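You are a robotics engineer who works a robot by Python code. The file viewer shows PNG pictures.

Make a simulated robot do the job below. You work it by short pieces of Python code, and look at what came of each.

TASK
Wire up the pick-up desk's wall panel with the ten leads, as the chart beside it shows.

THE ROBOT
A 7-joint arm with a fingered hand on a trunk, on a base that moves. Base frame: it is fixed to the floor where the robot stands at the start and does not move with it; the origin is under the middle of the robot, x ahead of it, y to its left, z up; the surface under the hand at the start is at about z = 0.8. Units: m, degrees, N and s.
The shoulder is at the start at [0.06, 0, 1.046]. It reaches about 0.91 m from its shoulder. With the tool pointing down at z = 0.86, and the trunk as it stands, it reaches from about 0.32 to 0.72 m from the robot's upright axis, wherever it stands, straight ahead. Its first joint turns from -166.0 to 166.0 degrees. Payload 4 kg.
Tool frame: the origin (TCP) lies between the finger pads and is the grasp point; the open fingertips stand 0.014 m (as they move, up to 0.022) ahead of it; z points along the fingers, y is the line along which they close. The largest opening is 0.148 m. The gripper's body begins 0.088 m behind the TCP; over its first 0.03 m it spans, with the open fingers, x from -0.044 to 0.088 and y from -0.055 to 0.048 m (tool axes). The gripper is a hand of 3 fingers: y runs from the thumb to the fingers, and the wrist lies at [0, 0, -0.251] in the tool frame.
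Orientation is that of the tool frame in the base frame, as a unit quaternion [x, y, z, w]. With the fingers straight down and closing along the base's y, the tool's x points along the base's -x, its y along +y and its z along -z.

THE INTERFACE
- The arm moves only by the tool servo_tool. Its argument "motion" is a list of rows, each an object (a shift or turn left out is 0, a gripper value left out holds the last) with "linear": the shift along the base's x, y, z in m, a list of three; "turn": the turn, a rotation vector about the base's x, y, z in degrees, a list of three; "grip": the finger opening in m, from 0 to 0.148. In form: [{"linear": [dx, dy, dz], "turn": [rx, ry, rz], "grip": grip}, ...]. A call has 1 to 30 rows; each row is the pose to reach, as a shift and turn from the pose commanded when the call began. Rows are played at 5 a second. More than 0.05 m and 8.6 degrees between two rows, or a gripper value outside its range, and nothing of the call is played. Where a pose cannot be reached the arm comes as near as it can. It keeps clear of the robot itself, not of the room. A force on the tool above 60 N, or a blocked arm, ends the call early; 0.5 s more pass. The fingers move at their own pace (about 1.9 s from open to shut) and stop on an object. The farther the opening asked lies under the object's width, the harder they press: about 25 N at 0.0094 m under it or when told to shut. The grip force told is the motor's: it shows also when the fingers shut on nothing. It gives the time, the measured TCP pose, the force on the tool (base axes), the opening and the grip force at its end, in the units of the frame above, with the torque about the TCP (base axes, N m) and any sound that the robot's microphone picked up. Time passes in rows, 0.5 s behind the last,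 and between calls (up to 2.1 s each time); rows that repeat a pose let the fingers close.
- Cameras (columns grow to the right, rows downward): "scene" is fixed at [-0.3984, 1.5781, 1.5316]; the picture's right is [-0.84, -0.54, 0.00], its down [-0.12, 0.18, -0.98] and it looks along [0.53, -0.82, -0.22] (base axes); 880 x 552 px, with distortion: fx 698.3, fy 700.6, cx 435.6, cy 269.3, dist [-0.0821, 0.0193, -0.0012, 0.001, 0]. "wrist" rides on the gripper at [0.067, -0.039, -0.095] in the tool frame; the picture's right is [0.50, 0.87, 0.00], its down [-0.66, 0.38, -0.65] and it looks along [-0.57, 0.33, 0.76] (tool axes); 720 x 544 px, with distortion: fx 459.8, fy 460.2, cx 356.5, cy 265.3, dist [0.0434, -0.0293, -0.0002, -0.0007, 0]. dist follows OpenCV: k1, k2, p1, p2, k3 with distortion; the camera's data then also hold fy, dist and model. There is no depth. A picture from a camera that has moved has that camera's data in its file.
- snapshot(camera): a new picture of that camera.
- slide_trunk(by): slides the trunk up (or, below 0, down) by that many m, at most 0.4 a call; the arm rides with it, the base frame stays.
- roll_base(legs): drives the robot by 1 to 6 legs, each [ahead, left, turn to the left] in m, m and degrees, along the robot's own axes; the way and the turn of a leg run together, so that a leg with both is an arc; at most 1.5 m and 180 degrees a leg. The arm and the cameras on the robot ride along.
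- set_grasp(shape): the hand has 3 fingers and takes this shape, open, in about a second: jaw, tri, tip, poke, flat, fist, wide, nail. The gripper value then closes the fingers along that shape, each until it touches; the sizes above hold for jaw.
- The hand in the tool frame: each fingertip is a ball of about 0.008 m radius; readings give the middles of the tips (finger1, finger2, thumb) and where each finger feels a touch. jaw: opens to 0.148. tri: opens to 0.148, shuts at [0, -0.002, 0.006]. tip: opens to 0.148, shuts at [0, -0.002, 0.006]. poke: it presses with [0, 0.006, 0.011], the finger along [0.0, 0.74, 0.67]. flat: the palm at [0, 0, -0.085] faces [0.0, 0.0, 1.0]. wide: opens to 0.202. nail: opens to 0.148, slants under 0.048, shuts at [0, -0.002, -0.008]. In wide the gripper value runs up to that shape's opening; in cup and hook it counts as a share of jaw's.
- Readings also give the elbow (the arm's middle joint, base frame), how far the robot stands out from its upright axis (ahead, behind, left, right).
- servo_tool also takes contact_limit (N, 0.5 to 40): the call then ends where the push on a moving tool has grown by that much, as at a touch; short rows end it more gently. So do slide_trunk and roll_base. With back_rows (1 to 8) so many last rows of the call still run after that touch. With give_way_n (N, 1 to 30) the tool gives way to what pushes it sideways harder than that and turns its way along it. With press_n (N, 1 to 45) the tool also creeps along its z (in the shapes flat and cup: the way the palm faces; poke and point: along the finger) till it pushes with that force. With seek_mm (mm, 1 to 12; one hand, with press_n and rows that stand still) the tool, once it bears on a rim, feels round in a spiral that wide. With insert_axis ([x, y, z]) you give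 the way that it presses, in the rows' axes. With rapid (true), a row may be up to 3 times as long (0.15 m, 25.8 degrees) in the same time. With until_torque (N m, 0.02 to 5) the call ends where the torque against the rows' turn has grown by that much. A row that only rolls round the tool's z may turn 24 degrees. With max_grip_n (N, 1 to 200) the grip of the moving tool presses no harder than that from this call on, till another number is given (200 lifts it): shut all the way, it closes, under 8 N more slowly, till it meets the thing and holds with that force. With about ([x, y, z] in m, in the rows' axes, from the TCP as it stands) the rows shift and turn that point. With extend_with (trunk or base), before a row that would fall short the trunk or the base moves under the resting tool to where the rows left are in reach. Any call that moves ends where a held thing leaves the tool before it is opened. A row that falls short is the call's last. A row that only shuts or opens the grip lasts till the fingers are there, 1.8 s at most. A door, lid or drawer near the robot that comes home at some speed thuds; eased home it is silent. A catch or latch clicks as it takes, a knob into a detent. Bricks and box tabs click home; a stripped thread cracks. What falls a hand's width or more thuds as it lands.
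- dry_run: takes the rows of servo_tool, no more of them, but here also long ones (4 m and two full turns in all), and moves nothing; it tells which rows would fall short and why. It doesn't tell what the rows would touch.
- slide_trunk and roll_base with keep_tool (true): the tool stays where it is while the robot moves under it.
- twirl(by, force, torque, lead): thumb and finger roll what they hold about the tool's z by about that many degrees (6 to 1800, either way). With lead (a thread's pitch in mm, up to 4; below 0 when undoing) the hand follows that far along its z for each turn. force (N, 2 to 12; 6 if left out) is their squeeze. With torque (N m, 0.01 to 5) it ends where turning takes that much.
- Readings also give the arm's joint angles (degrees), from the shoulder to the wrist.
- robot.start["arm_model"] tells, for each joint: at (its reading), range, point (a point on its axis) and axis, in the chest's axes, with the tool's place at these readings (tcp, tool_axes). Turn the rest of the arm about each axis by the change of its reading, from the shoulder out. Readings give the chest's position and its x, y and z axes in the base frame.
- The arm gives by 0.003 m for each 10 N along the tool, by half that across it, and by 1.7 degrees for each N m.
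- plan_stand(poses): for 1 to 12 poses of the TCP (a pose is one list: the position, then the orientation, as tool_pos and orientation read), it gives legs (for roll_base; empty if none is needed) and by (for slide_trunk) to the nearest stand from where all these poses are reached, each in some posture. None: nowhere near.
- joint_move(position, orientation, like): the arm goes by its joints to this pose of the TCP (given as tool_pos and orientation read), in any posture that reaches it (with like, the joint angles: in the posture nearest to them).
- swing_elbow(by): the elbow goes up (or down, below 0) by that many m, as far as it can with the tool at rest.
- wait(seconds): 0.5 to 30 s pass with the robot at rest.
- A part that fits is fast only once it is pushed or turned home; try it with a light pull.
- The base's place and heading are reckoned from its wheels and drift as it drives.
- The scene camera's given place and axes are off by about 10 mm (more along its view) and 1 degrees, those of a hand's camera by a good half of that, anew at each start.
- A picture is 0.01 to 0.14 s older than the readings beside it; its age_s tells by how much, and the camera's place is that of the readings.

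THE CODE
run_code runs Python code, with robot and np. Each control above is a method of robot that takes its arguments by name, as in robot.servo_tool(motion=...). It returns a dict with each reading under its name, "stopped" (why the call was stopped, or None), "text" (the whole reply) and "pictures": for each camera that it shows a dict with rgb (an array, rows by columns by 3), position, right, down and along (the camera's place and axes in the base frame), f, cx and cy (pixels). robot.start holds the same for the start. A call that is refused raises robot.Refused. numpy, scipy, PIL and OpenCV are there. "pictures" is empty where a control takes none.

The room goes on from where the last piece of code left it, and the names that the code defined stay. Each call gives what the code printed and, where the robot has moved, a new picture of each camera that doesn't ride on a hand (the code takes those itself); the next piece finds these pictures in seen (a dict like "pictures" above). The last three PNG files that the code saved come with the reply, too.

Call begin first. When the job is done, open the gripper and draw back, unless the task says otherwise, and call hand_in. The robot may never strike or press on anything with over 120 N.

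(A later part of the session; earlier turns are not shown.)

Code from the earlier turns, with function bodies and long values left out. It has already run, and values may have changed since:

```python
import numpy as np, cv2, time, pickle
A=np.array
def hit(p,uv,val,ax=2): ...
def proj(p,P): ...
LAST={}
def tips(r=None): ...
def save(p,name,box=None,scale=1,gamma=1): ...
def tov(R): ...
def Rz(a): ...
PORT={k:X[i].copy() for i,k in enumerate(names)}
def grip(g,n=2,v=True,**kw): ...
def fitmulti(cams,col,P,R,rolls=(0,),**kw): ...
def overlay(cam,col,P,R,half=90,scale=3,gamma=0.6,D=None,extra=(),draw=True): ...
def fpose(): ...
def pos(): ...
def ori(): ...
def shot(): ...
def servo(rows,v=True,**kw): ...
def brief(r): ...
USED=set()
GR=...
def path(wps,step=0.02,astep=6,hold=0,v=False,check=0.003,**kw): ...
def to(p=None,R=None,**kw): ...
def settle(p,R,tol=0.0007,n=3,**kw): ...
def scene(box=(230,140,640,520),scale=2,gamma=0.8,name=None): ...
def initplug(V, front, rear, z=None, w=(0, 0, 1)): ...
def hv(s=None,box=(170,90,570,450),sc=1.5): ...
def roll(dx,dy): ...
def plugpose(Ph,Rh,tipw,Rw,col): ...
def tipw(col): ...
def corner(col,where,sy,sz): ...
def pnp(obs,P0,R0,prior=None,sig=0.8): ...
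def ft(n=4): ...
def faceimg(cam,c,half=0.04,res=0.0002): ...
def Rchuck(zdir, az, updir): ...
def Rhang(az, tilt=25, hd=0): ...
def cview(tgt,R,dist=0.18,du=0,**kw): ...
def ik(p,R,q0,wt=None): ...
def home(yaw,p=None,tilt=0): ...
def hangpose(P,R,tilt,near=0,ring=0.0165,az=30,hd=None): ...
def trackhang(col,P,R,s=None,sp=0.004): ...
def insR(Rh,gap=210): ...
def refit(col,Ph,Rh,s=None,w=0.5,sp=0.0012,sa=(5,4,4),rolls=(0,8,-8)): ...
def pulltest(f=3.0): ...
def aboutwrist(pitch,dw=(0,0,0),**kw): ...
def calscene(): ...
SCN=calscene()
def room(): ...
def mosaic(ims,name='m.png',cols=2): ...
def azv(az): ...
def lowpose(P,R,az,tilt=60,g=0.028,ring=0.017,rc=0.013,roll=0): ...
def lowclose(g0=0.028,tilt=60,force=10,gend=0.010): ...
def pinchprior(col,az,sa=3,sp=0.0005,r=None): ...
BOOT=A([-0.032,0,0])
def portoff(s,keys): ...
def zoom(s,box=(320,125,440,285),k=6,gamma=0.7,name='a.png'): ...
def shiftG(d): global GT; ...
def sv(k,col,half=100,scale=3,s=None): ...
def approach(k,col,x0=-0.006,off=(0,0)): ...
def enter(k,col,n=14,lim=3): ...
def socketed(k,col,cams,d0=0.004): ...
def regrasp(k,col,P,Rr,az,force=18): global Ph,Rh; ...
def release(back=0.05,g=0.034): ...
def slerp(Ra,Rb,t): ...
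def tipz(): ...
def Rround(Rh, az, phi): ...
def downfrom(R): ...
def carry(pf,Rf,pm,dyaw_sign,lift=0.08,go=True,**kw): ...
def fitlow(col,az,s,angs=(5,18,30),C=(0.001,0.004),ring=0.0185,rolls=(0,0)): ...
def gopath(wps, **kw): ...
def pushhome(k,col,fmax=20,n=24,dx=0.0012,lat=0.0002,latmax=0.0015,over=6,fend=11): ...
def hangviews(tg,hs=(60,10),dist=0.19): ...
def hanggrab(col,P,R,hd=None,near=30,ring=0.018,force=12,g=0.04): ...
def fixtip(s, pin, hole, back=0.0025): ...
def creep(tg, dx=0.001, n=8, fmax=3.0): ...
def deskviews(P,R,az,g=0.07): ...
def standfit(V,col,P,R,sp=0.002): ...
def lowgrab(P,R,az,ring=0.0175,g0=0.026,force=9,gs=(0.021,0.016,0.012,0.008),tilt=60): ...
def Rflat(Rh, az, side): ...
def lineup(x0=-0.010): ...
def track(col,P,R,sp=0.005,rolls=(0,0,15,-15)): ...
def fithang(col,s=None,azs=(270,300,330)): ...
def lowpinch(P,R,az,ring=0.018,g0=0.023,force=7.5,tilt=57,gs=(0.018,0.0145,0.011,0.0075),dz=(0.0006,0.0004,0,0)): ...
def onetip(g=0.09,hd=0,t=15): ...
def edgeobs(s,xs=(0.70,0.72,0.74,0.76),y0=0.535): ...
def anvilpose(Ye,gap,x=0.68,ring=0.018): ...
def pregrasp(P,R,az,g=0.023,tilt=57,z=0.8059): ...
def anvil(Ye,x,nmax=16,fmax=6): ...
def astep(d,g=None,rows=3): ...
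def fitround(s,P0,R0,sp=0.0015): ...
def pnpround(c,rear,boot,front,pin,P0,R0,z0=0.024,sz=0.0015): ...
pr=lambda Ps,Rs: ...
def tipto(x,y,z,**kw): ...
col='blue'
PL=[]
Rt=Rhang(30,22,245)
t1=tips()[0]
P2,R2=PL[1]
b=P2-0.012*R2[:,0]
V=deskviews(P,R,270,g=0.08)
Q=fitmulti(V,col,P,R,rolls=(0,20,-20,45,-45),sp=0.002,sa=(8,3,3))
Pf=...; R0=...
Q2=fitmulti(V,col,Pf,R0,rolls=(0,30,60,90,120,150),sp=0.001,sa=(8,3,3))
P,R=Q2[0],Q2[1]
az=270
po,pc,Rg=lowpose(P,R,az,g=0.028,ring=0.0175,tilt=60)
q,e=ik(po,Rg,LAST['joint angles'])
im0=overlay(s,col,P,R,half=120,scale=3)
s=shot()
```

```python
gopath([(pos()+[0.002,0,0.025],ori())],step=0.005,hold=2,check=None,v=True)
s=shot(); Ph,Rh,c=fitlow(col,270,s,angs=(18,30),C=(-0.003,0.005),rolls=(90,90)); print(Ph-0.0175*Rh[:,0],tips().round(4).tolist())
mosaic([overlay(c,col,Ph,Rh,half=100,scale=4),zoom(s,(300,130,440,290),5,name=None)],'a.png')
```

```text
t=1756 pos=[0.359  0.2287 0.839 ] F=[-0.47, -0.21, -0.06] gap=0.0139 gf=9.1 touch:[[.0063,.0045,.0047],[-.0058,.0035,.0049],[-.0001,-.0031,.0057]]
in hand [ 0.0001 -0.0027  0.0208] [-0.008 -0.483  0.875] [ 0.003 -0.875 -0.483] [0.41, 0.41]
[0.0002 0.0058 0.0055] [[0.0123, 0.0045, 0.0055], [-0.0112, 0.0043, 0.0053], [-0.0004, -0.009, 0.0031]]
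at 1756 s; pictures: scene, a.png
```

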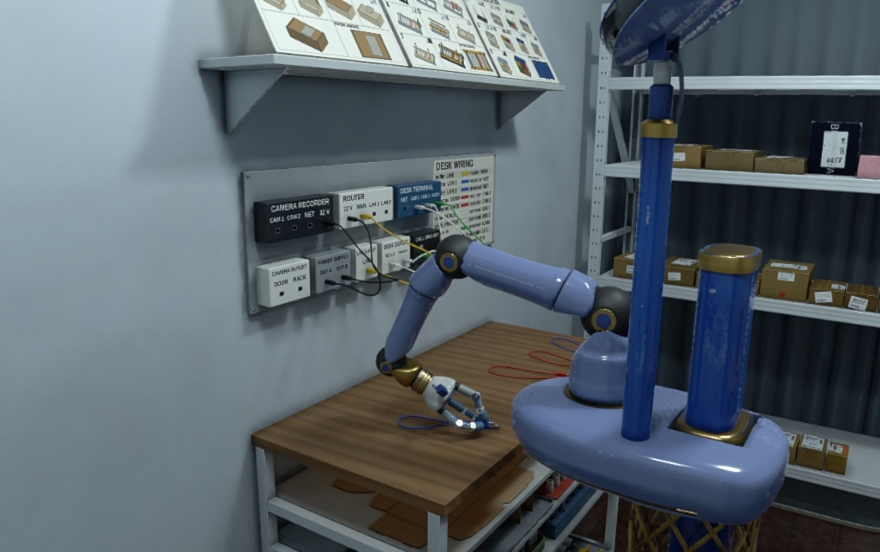

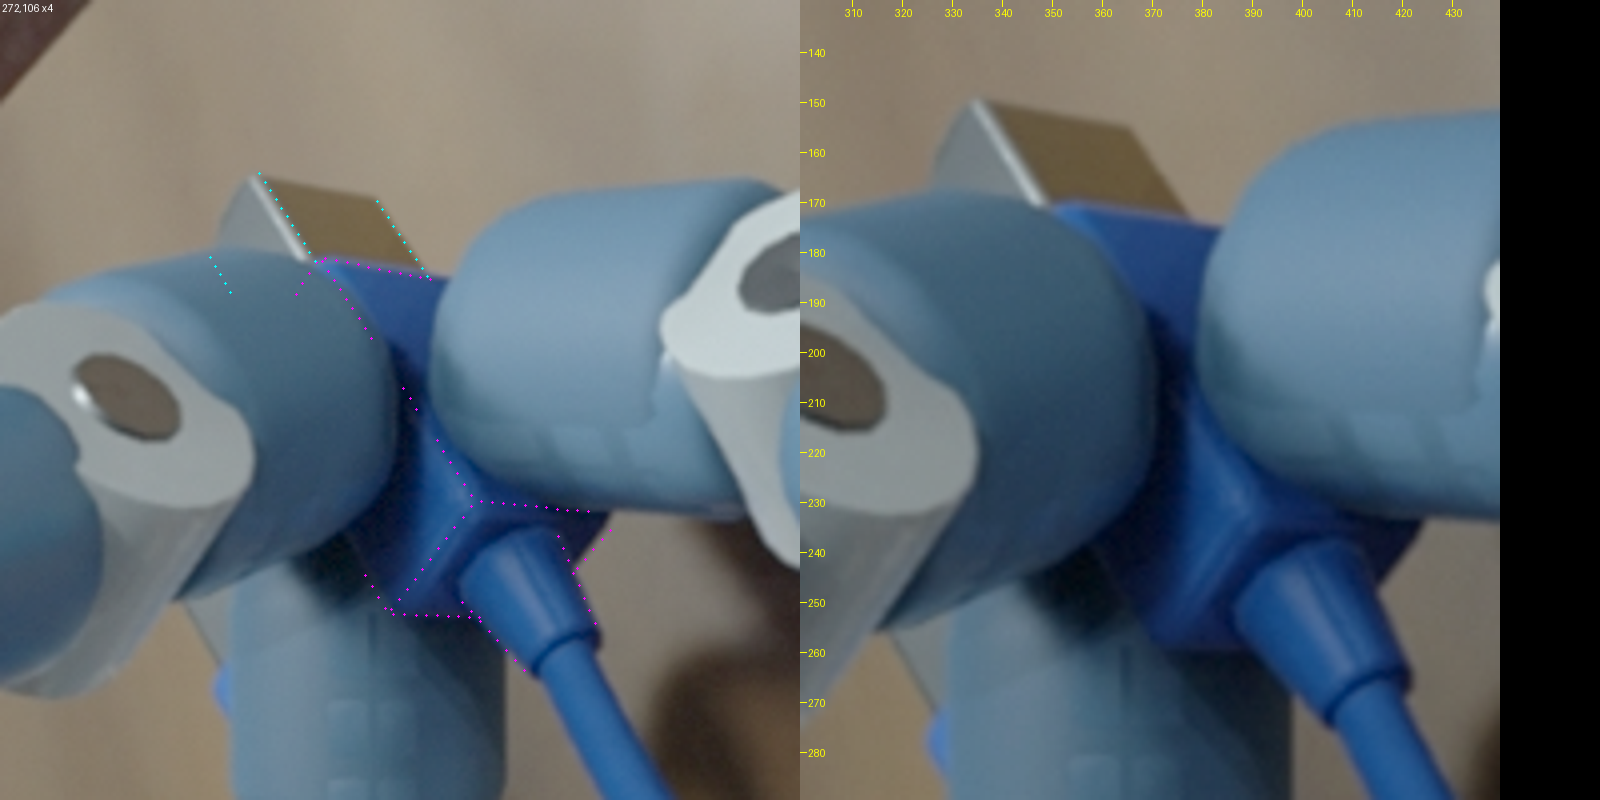

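```python
K='CNET'; Rw=Rflat(Rh,270,[0,1,0])
def carry2(K,ym,x0=-0.035,dy=0.05,go=True):
    pf,Rf=plugpose(Ph,Rh,PORT[K]+[x0,0,0],Rw,col); p0,R0=fpose(); D0,D1=downfrom(R0),downfrom(Rf); a=tov(D1@D0.T)[2]; print('yaw',round(a))
    pv=A([0.42,p0[1],0.93]); pm=A([0.45,ym,1.10])
    wps=[(p0+[0.02,0,0.03],slerp(R0,D0,0.4)),(pv,D0)]+[(pv+(pm-pv)*k/3,Rz(a*k/3)@D0) for k in range(1,4)]
    wps+=[(A([0.54,ym,1.20]),slerp(D1,Rf,0.45)),(A([0.63,pf[1]+dy*1.3,1.28]),slerp(D1,Rf,0.85)),(pf+[-0.005,dy,0],Rf),(pf,Rf)]
    q=LAST['joint angles']
    for p_,R_ in wps: q,e=ik(p_,R_,q); print(q.round(0),round(e,2),(p_-0.251*R_[:,2]).round(3))
    return wps
wps=carry2(K,0.43); p0,R0=fpose()
print(robot.dry_run(motion=[{'linear':(GR.T@(p_-p0)).tolist(),'turn':(GR.T@tov(R_@R0.T)).tolist()} for p_,R_ in wps])['text'])
```

```text
yaw -139
[ -9.  49.  -6. 104.  -6.  62. -12.] 0.0 [0.517 0.279 1.072]
[ -3.  24.  -5. 127.   4.  30. -27.] 0.0 [0.42  0.229 1.181]
[-13.  17.  -5. 123.   3.  40.  31.] 0.0 [0.43  0.296 1.238]
[-23.  14.  -5. 114.   2.  52.  88.] 0.0 [0.44  0.363 1.294]
[-31.  15.  -6. 102.   2.  63. 143.] 0.0 [0.45  0.43  1.351]
[-67.  15. -34.  98. -34.  55. 170.] 0.18 [0.397 0.509 1.39 ]
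[-92.  53. -84.  93. -22.  32. 170.] 0.06 [0.416 0.562 1.337]
[-85.  74. -95.  92.  -7.  20. 170.] 0.01 [0.455 0.551 1.278]
[-83.  73. -95.  98.  -8.  12. 170.] 0.0 [0.46  0.501 1.278]
would fall short: row 7 (row 7: joint 6 at its end (1 is at the shoulder); short by 0.093 m and 255.0 degrees; another posture of the arm reaches the last pose; with extend_with the robot looks for a place from which the rows are in reach)
fingertips at the last pose, as now bent (base frame): [[0.686, 0.36, 1.292], [0.686, 0.36, 1.269], [0.691, 0.373, 1.28]]
at 1756 s; pictures: scene
```

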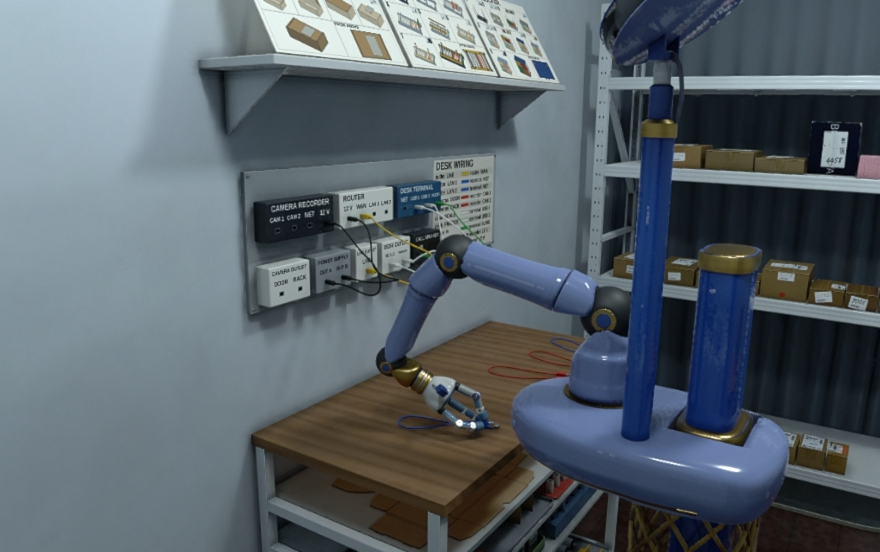

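```python
def Rrad(psi,t,az=270,side=1):
    c,s_=np.cos(np.radians(psi)),np.sin(np.radians(psi)); t=np.radians(t)
    return Rchuck([c*np.sin(t),s_*np.sin(t),-np.cos(t)],az,[-s_*side,c*side,0])
def chk(wps):
    q=LAST['joint angles']; p0,R0=fpose()
    for p_,R_ in wps: q,e=ik(p_,R_,q); print(q.round(0),round(e,2),'tcp',A(p_).round(3),'wrist',(p_-0.251*R_[:,2]).round(3))
p0,R0=fpose(); D0=downfrom(R0); D1=Rrad(5,0); a=tov(D1@D0.T)[2]; print(a)
pv=A([0.42,0.24,0.93]); pm=A([0.44,0.29,1.06])
gopath([(p0+[0.02,0,0.03],slerp(R0,D0,0.4)),(pv,D0)]+[(pv+(pm-pv)*k/3,Rz(a*k/3)@D0) for k in range(1,4)],step=0.02,astep=6,hold=0,v=True)
roll(0,0.14); print(LAST['joint angles'])
pf,Rf=plugpose(Ph,Rh,PORT[K]+[-0.035,0,0],Rw,col)
W=lambda w,R_:(A(w)+0.251*R_[:,2],R_)
wps=[W([0.41,0.43,1.34],Rrad(6,30)),W([0.39,0.44,1.33],Rrad(7,62)),W([0.39,0.45,1.29],Rrad(4,88)),(pf+[-0.01,0.05,0],Rf),(pf,Rf)]
chk(wps)
```

```text
-105.11477821656678
t=1762 pos=[0.4403 0.2896 1.0612] F=[0.8, 0.1, -0.4] gap=0.0125 gf=8.9 touch:[[.0056,.0053,.0048],[-.0056,.0056,.0049],[.0007,-.0041,.0071]]
t=1764 pos=[0.442  0.4304 1.0603] F=[0.6, -0.3, -1.0] gap=0.0147 gf=9.0 touch:[[.0059,.0049,.0047],[-.0057,.0046,.0037],[-.0004,-.0037,.0066]] base [0.004 0.391 1.149]
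[-24.3, 11.2, -18.9, 115.6, 4.1, 53.8, 87.3]
[-26.   4. -19. 119.   2.  27.  89.] 0.0 tcp [0.535 0.443 1.123] wrist [0.41 0.43 1.34]
[-28.   1. -19. 124.   9.  -7.  82.] 0.0 tcp [0.61  0.467 1.212] wrist [0.39 0.44 1.33]
[-30.   6. -19. 127.   9. -40.  86.] 0.0 tcp [0.64  0.467 1.281] wrist [0.39 0.45 1.29]
[-39.  20. -19. 110.  65. -57.  49.] 0.0 tcp [0.669 0.429 1.28 ] wrist [0.45  0.551 1.278]
[-32.  19. -19. 112.  58. -53.  54.] 0.0 tcp [0.679 0.379 1.28 ] wrist [0.46  0.501 1.278]
at 1764 s; pictures: scene
```

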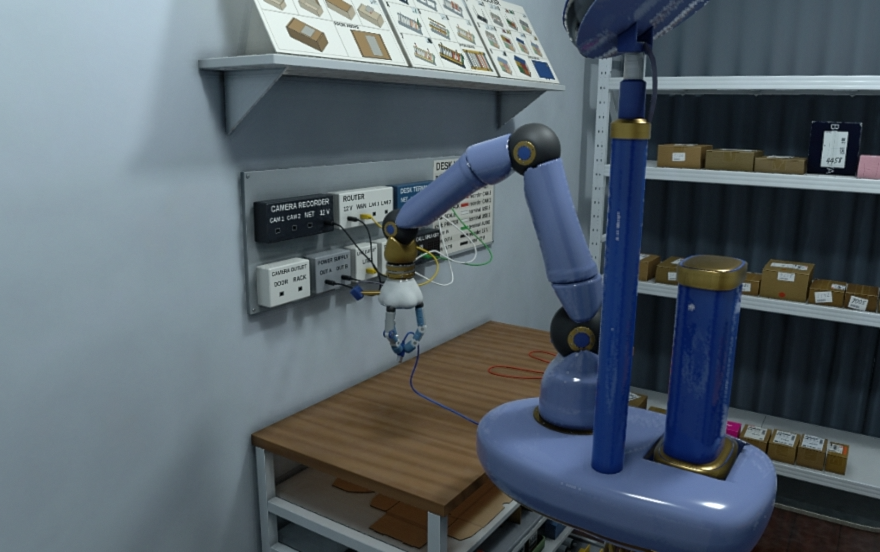

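```python
wps[0]=W([0.41,0.44,1.41],Rrad(8,30)); wps[1]=W([0.385,0.45,1.39],Rrad(9,62)); wps[2]=W([0.39,0.46,1.31],Rrad(4,88))
gopath(wps,step=0.018,astep=5,hold=3,v=True); print(LAST['joint angles'])
s=shot(); d=portoff(s,[K,'CAM2','CAM1']); P1,R1,c=fitlow(col,270,s,angs=(22,30),C=(-0.004,0.005),rolls=(90,90)); print(P1-0.0175*R1[:,0],tips().round(4).tolist())
mosaic([overlay(c,col,P1,R1,half=100,scale=4),save(s,None,None,1.2,0.7)],'a.png')
```

```text
t=1773 pos=[0.6795 0.3788 1.281 ] F=[-0.02, -0.24, -0.24] gap=0.0143 gf=8.6 touch:[[.0054,.0037,.0038],[-.0059,.0039,.0032],[.0003,-.003,.0072]]
[12.2, 20.9, 34.2, 111.9, 52.9, -65.2, 43.8]
port offsets {'CNET': array([-2.1, -0.4]), 'CAM2': array([-1.7, -0.2])}
in hand [ 0.0006 -0.0024  0.0218] [ 0.038 -0.465  0.884] [-0.009 -0.885 -0.465] [0.5, 0.5]
[-0.0001  0.0057  0.0063] [[0.0111, 0.0039, 0.0033], [-0.0104, 0.0039, 0.0038], [0.0002, -0.0096, 0.0031]]
at 1773 s; pictures: scene, a.png
```

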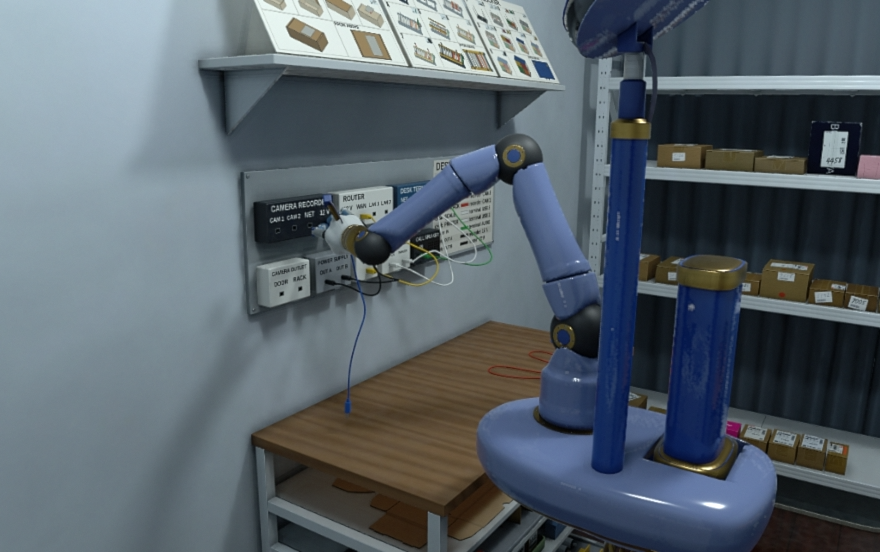

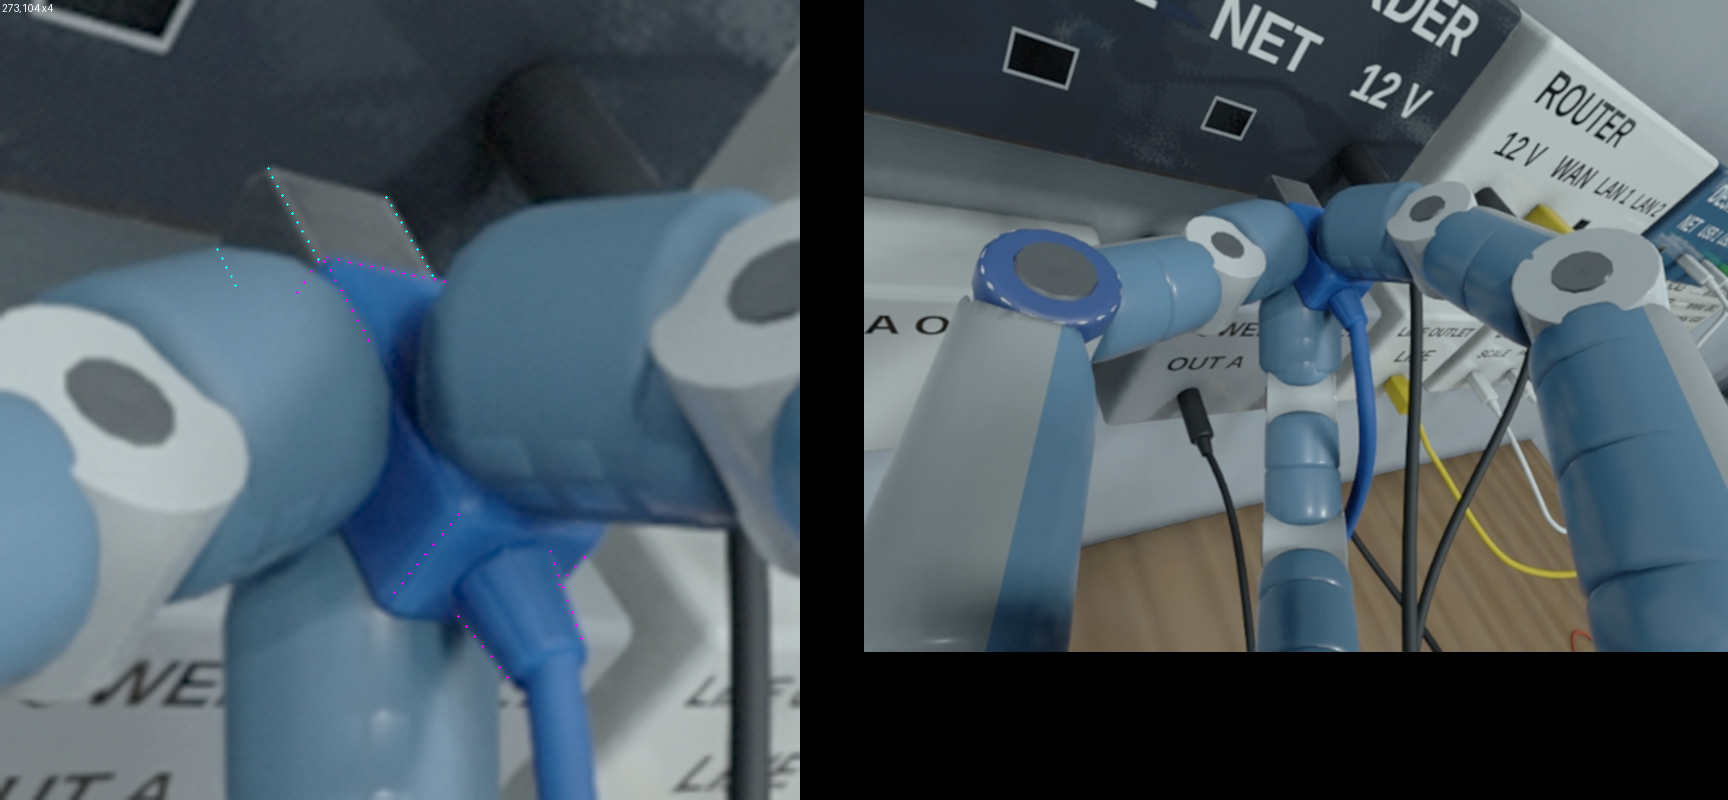

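```python
shiftG(d[K]); Ph,Rh=P1,R1; Rw=Rflat(Rh,270,[0,1,0])
tg,im=lineup(x0=-0.012); creep(tg,n=12,fmax=4)
s=shot(); mosaic([im,sv(K,col,half=75,scale=5,s=s)],'a.png'); print(((tipw(col)-PORT[K])*1000).round(1),brief(LAST))
```

```text
tip-port [-12.1  -0.1   0.5]
port offsets {'CNET': array([0.2, 0.4])}
-3.7,0.5,0.8:-0.1 | -2.0,0.6,-0.3:0.4 | -1.3,0.2,-0.5:0.1 | 0.1,-0.8,0.3:0.6 | 0.9,0.3,-0.6:0.2 | 2.4,1.2,-0.1:1.1 | 1.7,0.1,-0.1:1.2 | 2.6,0.3,0.5:2.9 | 3.2,0.7,0.7:2.8 | 3.9,0.4,0.4:4.2
[3.9 0.4 0.4] t=1788 pos=[0.7174 0.3802 1.281 ] F=[-4.2, 1.05, -0.39] gap=0.0138 gf=8.4 touch:[[.0058,.0047,.0051],[-.0055,.0049,.0035],[.0,-.0029,.0052]]
at 1788 s; pictures: scene, a.png
```

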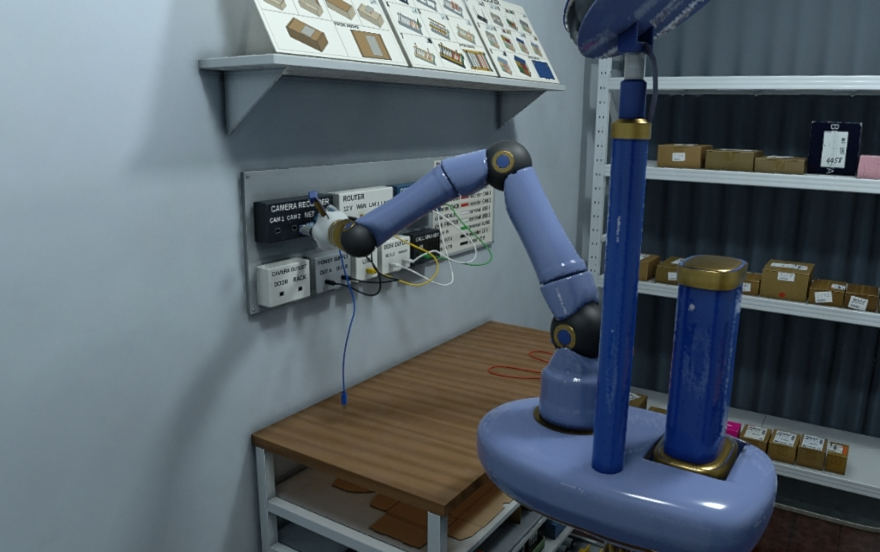

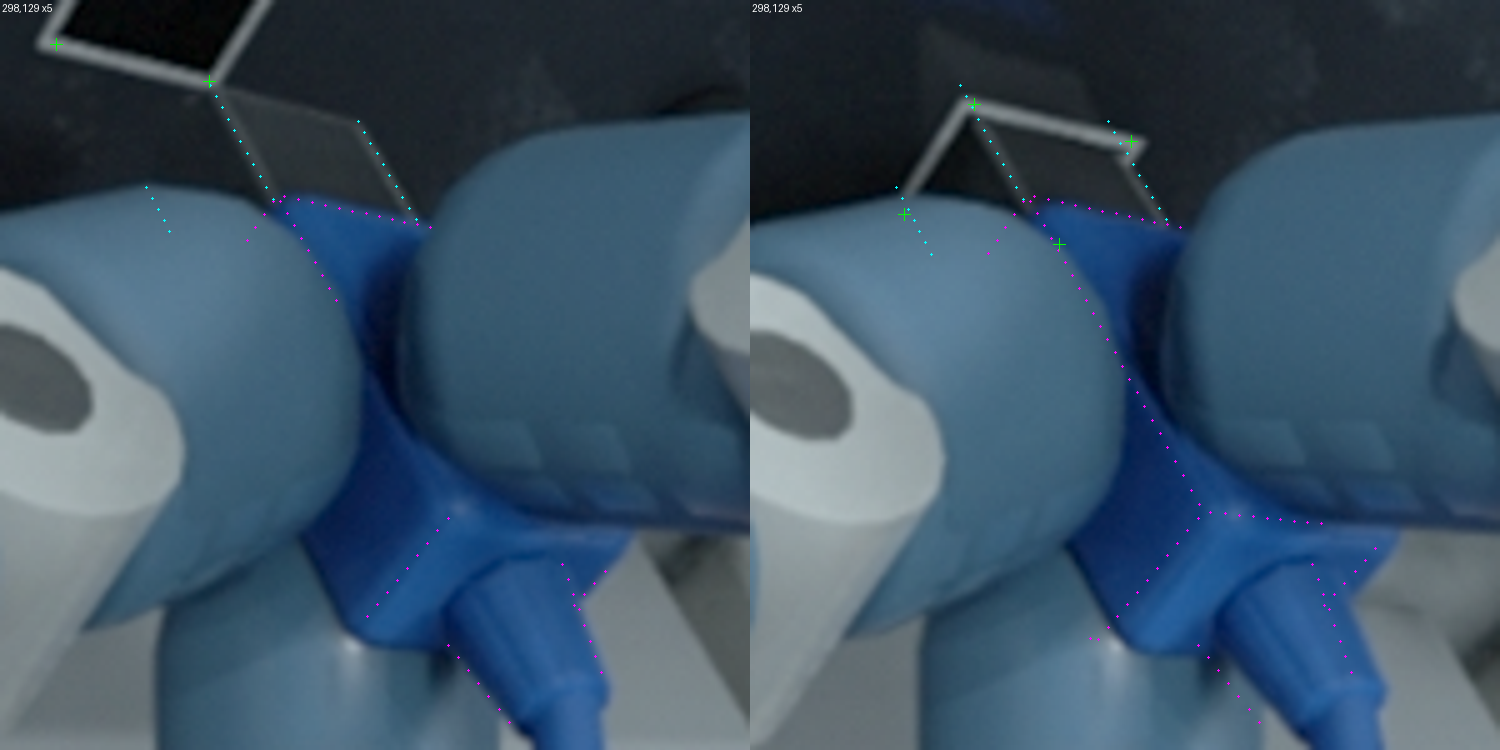

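```python
grip(0,n=2,max_grip_n=15); ok=pushhome(K,col,fmax=19,n=22,over=5,fend=13); print(ok)
s=shot(); sv(K,col,half=90,scale=4,s=s).save('a.png')
```

```text
t=1789 pos=[0.7178 0.3802 1.2814] F=[-3.39, 0.57, -0.53] gap=0.0132 gf=15.3 touch:[[.006,.0048,.0043],[-.0056,.0051,.0036],[.0004,-.0019,.0046]]
6.2:5(0.9,-0.4) | 7.3:4(0.7,-1.0) | 7.6:5(1.1,-0.2) | 7.9:6(0.9,-0.7) | 9.3:8(1.6,-1.2) | 9.6:9(1.6,-0.5) | 10.0:10(1.5,-0.2) | 10.5:11(0.8,-0.1) | 11.2:13(0.9,-1.1) | 13.2:9(1.1,-1.0) heard: snap | 15.1:10(0.8,-0.2) | 15.5:12(1.2,-1.9) | 15.8:14(0.7,-1.3)
t=1799 pos=[0.7293 0.3814 1.281 ] F=[-13.98, 0.73, -1.3] gap=0.0142 gf=14.9 touch:[[.006,.0055,.0044],[-.0062,.006,.0049],[.0,-.0007,.0046]]
True
at 1799 s; pictures: scene, a.png
```

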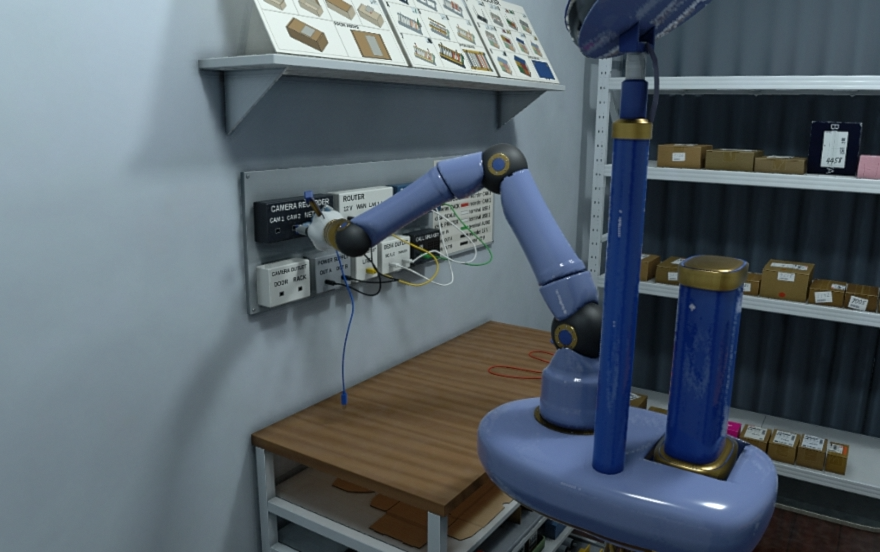

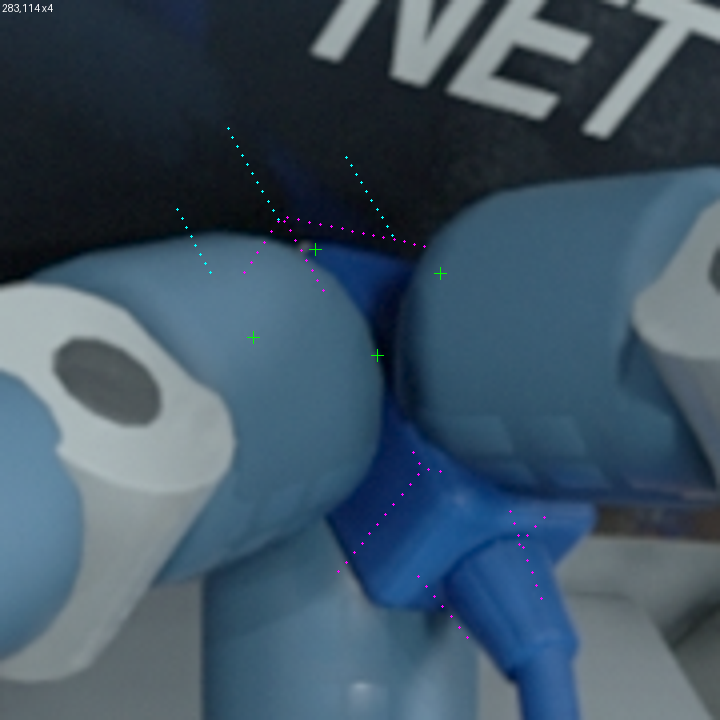

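```python
pulltest(2.0); release(back=0.02,g=0.04); USED.add(K)
to(pos()+[-0.035,0.025,0],step=0.006,contact_limit=2.5,check=None,v=True)
s=shot(); mosaic([save(s,None,None,1,0.7),scene((270,170,450,430),2.6)],'a.png')
```

```text
pull -0.8:-8.8 | -2.0:-4.0 | -2.7:-1.3 | -2.7:-0.1 | -2.9:2.6
t=1806 pos=[0.7076 0.3814 1.2789] F=[-0.4, -1.0, -0.7] gap=0.0401 gf=0.0
t=1808 pos=[0.6717 0.4067 1.2793] F=[0.0, 0.0, -0.1] gap=0.0406 gf=0.1
at 1808 s; pictures: scene, a.png
```

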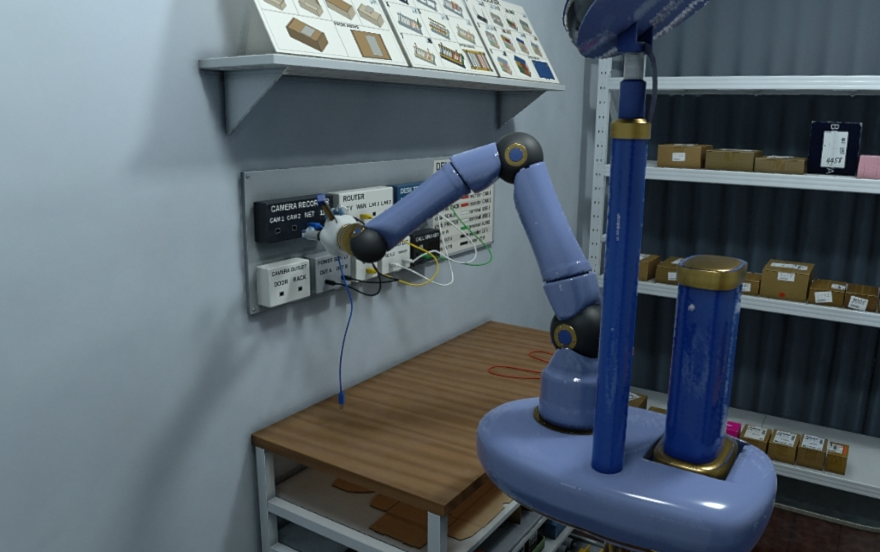

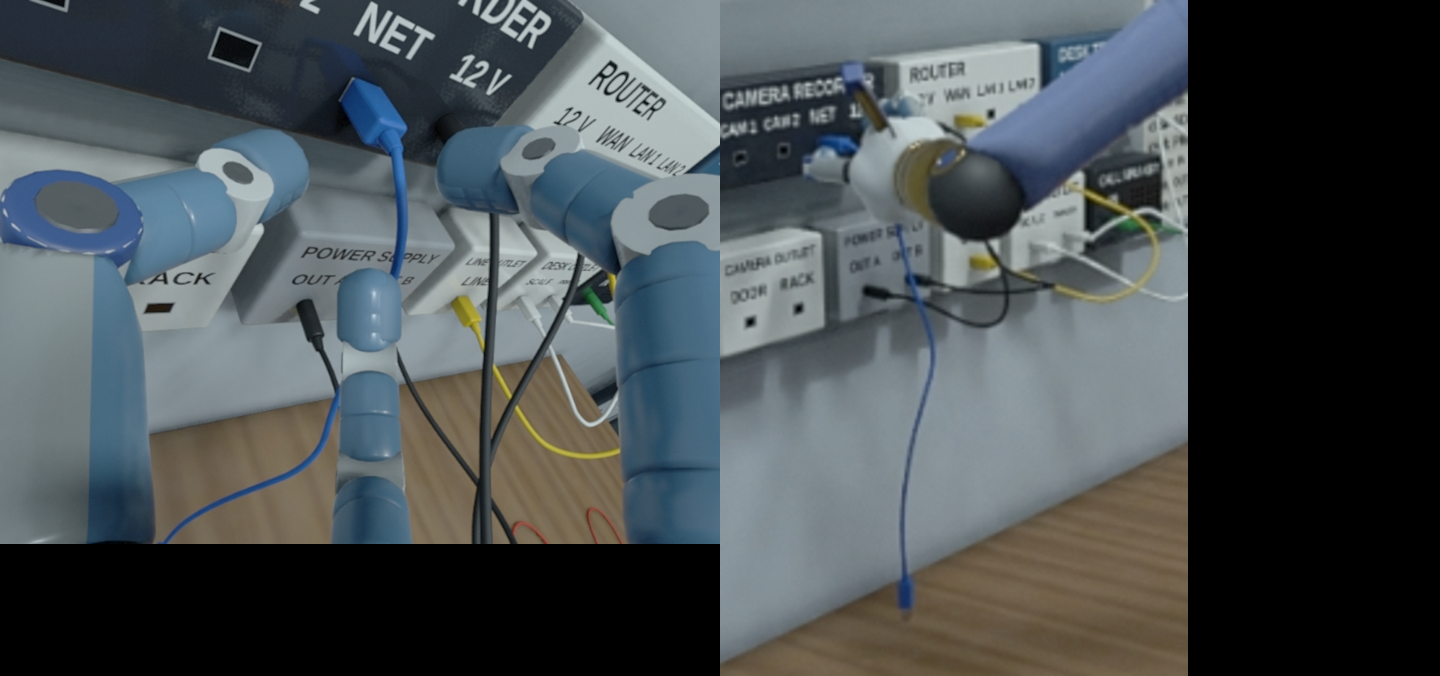

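```python
path([(pos()+[-0.03,0.03,0.01],ori()),W([0.38,0.47,1.33],Rrad(4,86)),W([0.37,0.46,1.40],Rrad(9,55)),W([0.38,0.44,1.38],Rrad(8,15))],step=0.025,astep=7,v=True)
home(0,p=[0.44,0.44,1.0])
for z in (0.83,0.84,0.85): print(hit(SCN,(341.3,398.5),z).round(3))
tg=hit(SCN,(341.3,398.5),0.85)
V=[cview(tg,Rhang(30,38,h),0.215,grip=0.09) for h in (-55,-5)]
print(LAST['joint angles'])
mosaic([zoom(v,(250,160,470,380),4,name=None) for v in V],'a.png')
```

```text
t=1812 pos=[0.4444 0.448  1.1384] F=[0.0, -0.8, 0.6] gap=0.0407 gf=0.0
t=1816 pos=[0.4387 0.4393 0.9991] F=[-0.6, 0.0, 0.6] gap=0.0407 gf=0.1 [-6.5, 16.5, 1.9, 120.4, -0.6, 43.0, -82.3]
[0.72  0.305 0.83 ]
[0.704 0.323 0.84 ]
[0.689 0.341 0.85 ]
[-25.7, 56.4, -45.6, 115.4, -50.2, -37.5, -51.7]
at 1820 s; pictures: scene, a.png
```

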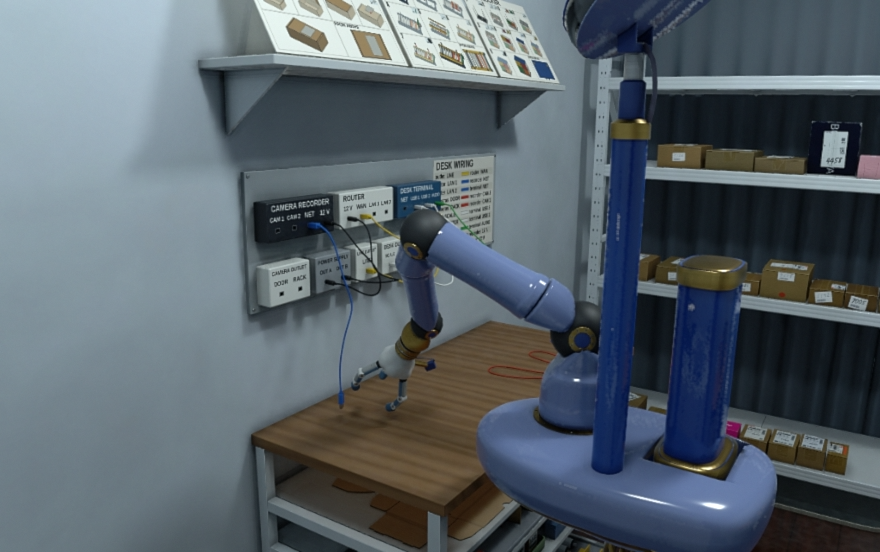

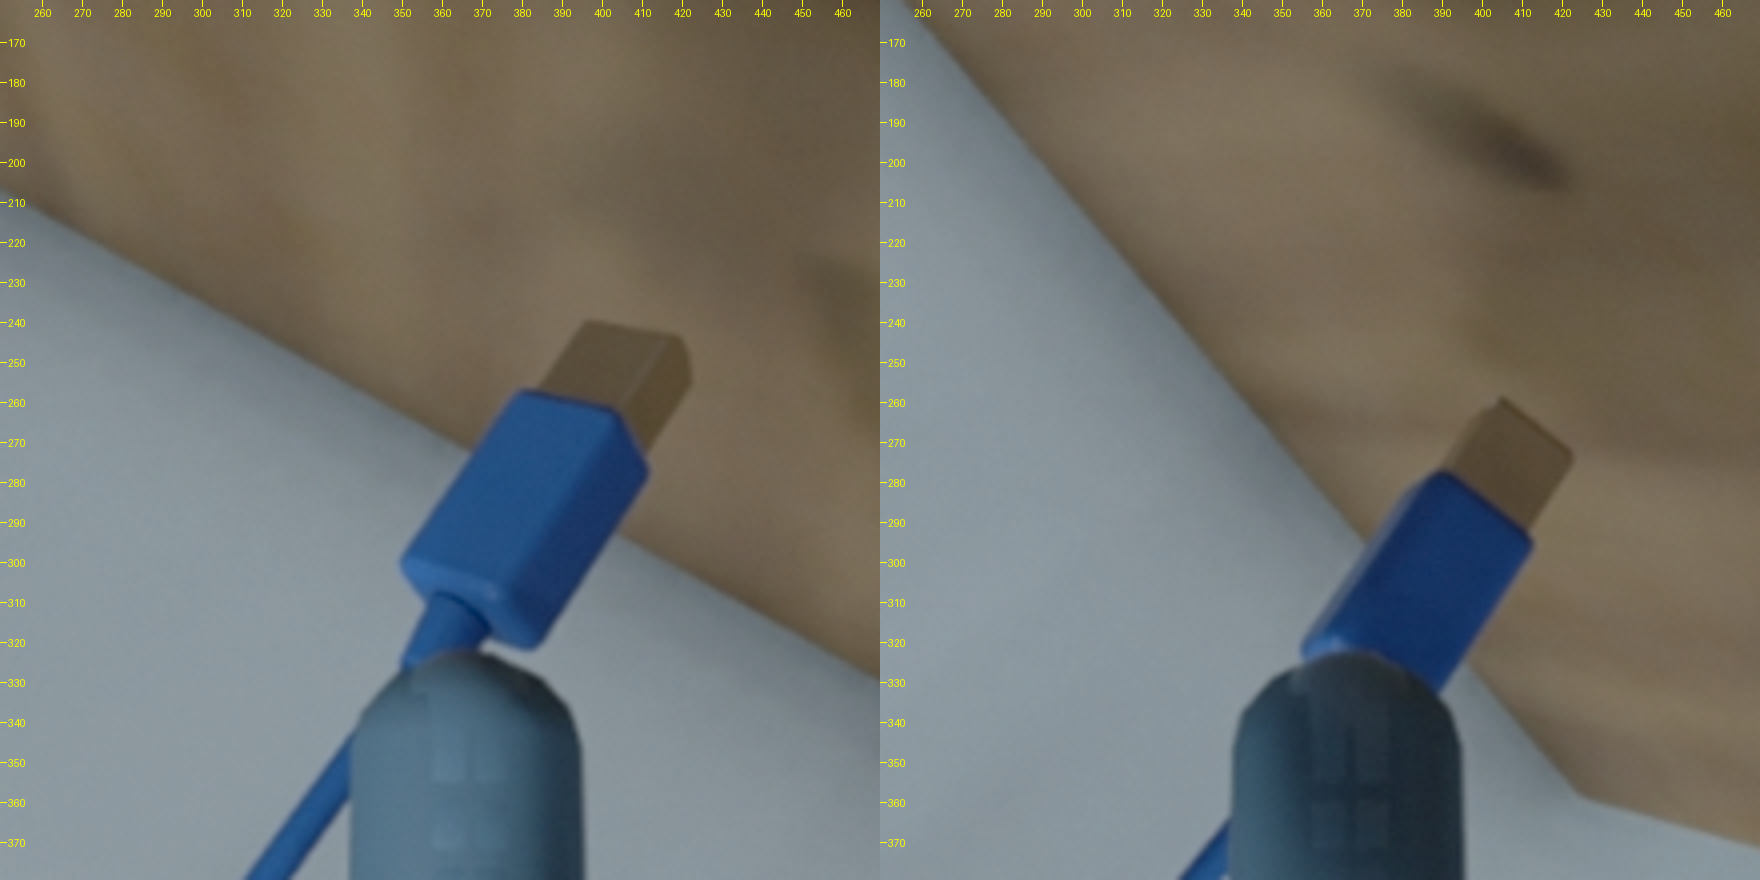

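```python
P,R=initplug(V,[(396,267),(398,286)],[(366,311),(371,329)],w=(1,0,0)); print(P,R[:,0])
P,R,s_,n_=fitmulti(V,col,P,R,rolls=(0,30,60,90,120,150),sp=0.001,sa=(8,2,2)); print(P,R[:,0].round(3),R[:,1].round(3),s_/n_,'normal heading',np.degrees(np.arctan2(R[1,2],R[0,2])))
mosaic([overlay(v,col,P,R,half=65,scale=5) for v in V],'a.png')
print(BOOT)
```

```text
[0.6774 0.3586 0.8472] [ 0.0254 -0.0038 -0.9997]
[0.676  0.359  0.8486] [-0.017  0.006 -1.   ] [ 0.666 -0.745 -0.016] 0.6725006044929625 normal heading -138.18928670034595
[-0.032  0.     0.   ]
at 1820 s; pictures: a.png
```

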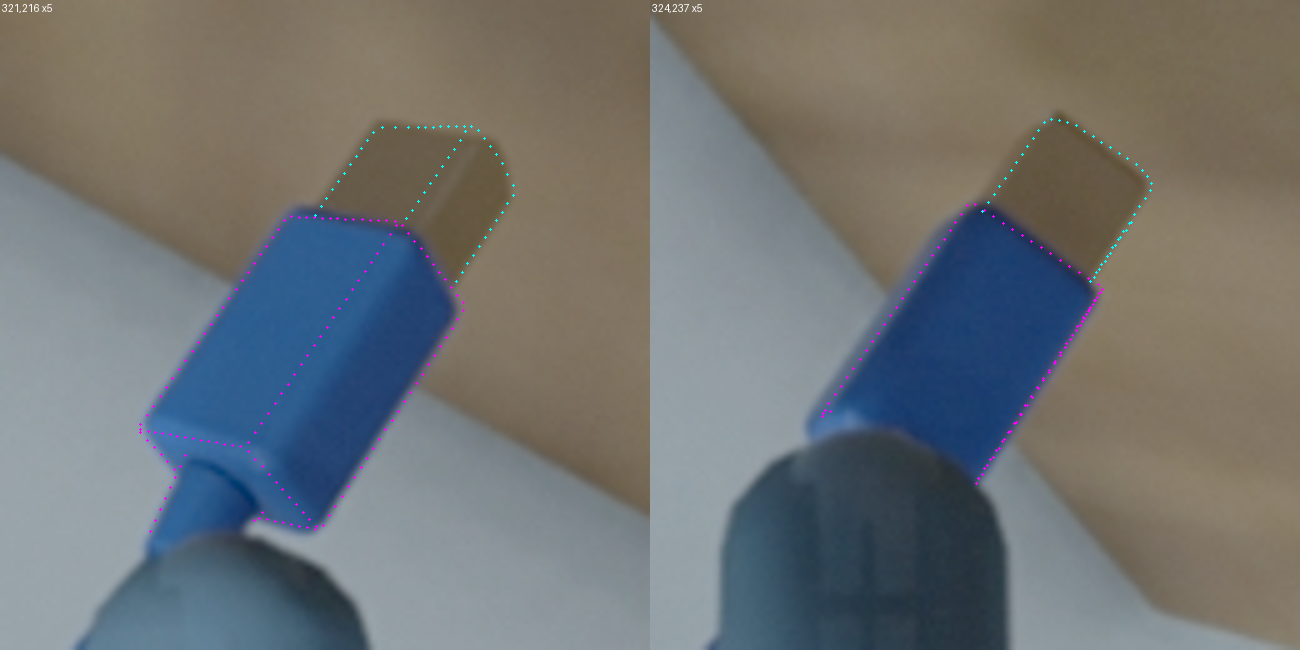

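```python
def lab(c,P,R,px,where):
    best=min(((np.linalg.norm(proj(c,P+R@corner(col,where,sy,sz))-px),sy,sz) for sy in(1,-1) for sz in(1,-1) ),key=lambda o:o[0]); return corner(col,where,best[1],best[2])
for v in V:
    for w in('front','rear'): print(w,[((sy,sz),proj(v,P+R@corner(col,w,sy,sz)).round(0).tolist()) for sy in(1,-1) for sz in(1,-1)])
    d=P-v['position']; print('view heading',np.degrees(np.arctan2(d[1],d[0])))
```

```text
front [((1, 1), [378.0, 259.0]), ((1, -1), [391.0, 275.0]), ((-1, 1), [400.0, 260.0]), ((-1, -1), [413.0, 277.0])]
rear [((1, 1), [349.0, 301.0]), ((1, -1), [363.0, 316.0]), ((-1, 1), [370.0, 305.0]), ((-1, -1), [385.0, 321.0])]
view heading -12.521798518270197
front [((1, 1), [387.0, 278.0]), ((1, -1), [384.0, 286.0]), ((-1, 1), [414.0, 295.0]), ((-1, -1), [409.0, 302.0])]
rear [((1, 1), [359.0, 318.0]), ((1, -1), [357.0, 325.0]), ((-1, 1), [386.0, 336.0]), ((-1, -1), [383.0, 342.0])]
view heading 39.552709368228065
at 1820 s; pictures: none, as the robot has not moved
```

```python
C_=lambda w,a,b:corner(col,w,a,b)
obs=[(V[0],C_('front',1,1),(380.5,257.5)),(V[0],C_('front',-1,1),(403,261.5)),(V[0],C_('front',-1,-1),(411.5,277)),(V[0],C_('rear',1,1),(349.8,300.5)),(V[0],C_('rear',-1,1),(373,306.5)),(V[0],C_('rear',-1,-1),(383,321.5)),
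     (V[1],C_('front',1,1),(390,277.3)),(V[1],C_('front',-1,1),(412.3,295)),(V[1],C_('rear',1,1),(362,318.5)),(V[1],C_('rear',1,-1),(355,322.5))]
P,R=pnp(obs,P,R); print(P,R[:,0].round(3),R[:,1].round(3),'normal heading',np.degrees(np.arctan2(-R[1,2],-R[0,2])))
mosaic([overlay(v,col,P,R,half=65,scale=5) for v in V],'a.png')
```

```text
pnp res [-2.5  0.1 -0.1  0.7  1.4  1.3 -1.1 -1.2  0.2 -0.2  1.8  0.2 -0.8 -0.2  1.8  0.6 -0.9 -0.8  0.5 -0.3]
[0.6764 0.3588 0.8483] [-0.016  0.001 -1.   ] [ 0.533 -0.846 -0.01 ] normal heading 32.19365042046874
at 1820 s; pictures: a.png
```

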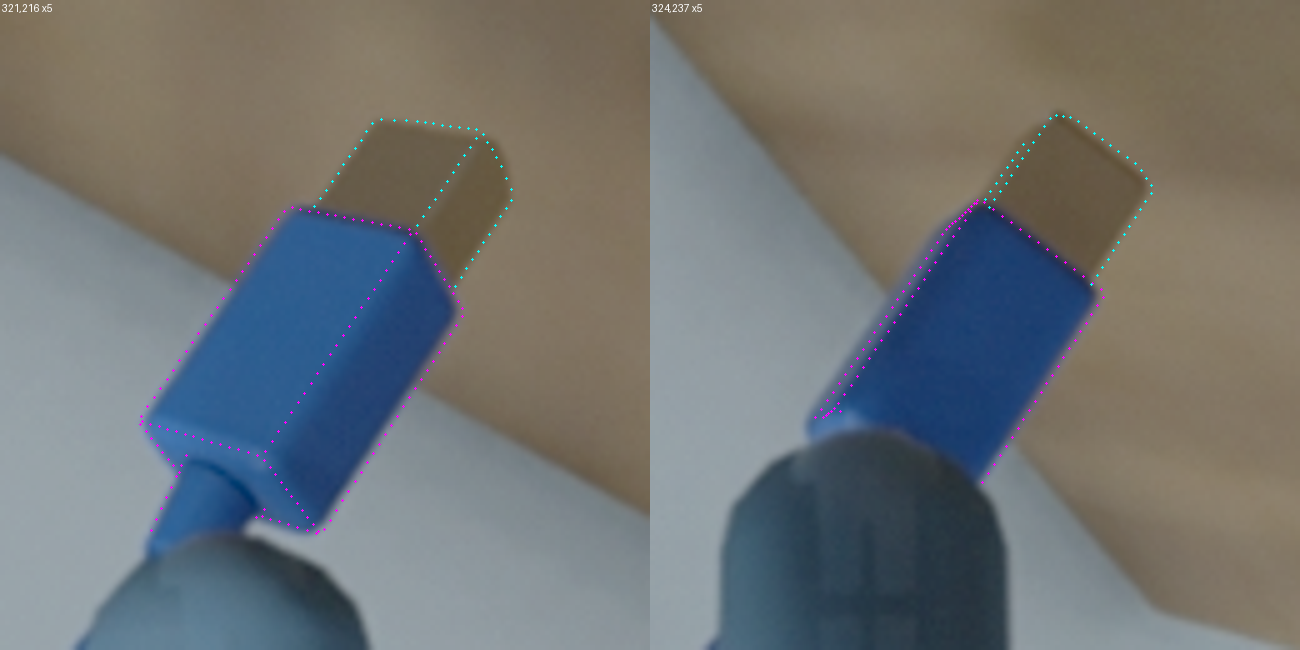

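```python
hd=-58
pg,Rg,h=hangpose(P,R,27,hd=hd,ring=0.0175); print(pg,(pg-0.251*Rg[:,2]).round(3))
Ph0,Rh0=Rg.T@(P-pg),Rg.T@R
Rw=Rflat(Rh0,30,[0,-1,0]); pf,Rf=plugpose(Ph0,Rh0,PORT['LAN1'],Rw,col); print(pf,(pf-0.251*Rf[:,2]).round(3))
for by in (0.15,0.05,-0.05):
    for q0 in ([0,15,0,110,-55,-50,-170],[-50,30,-50,110,-40,-40,-140],[0,15,0,110,125,50,0]):
        q,e=ik(pf+[0,0.391-by,0],Rf,q0); print(by,q.round(0),round(e,2))
```

```text
[0.6759 0.36   0.8713] [0.615 0.457 1.095]
[0.711  0.1281 1.28  ] [0.488 0.012 1.282]
0.15 [  17.   23.   -0.  103.  -60.  -55. -165.] 0.0
0.15 [ -21.   31.  -50.  103.  -51.  -72. -153.] 0.0
0.15 [ 17.  23.  -0. 104. 120.  55.  15.] 0.0
0.05 [  -9.   21.  -16.  108.  -46.  -52. -170.] 0.1
0.05 [ -35.   28.  -50.  108.  -43.  -61. -159.] 0.0
0.05 [  4.  20.   0. 108. 133.  48.   6.] 0.0
-0.05 [ -41.   25.  -39.  108.  -32.  -48. -170.] 0.14
-0.05 [ -49.   28.  -50.  108.  -32.  -51. -164.] 0.0
-0.05 [ -9.  20.  -0. 108. 150.  41.  -6.] 0.0
at 1820 s; pictures: none, as the robot has not moved
```

```python
hv_=A([np.cos(np.radians(hd)),np.sin(np.radians(hd)),0])
path([(pos()+[-0.01,0.06,0.02],slerp(ori(),Rg,0.5)),(pg-0.06*hv_+[0,0,0.004],Rg)],step=0.02,astep=6,grip=0.045,hold=1,check=None); print(LAST['joint angles'],LAST['elbow'])
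to(pg,Rg,step=0.008,hold=2,grip=0.04); settle(pg,Rg)
P2,R2,s=track(col,P,R,sp=0.003); overlay(s,col,P2,R2,half=110,scale=4).save('a.png')
```

```text
[-19.3, 53.8, -8.9, 85.7, -31.9, 36.2, -22.9] [0.3503, 0.4696, 1.3198]
shift [ 3.8 -2.2 -4. ] [ 0.53 -0.85 -0.09] 0.66
at 1826 s; pictures: scene, a.png
```

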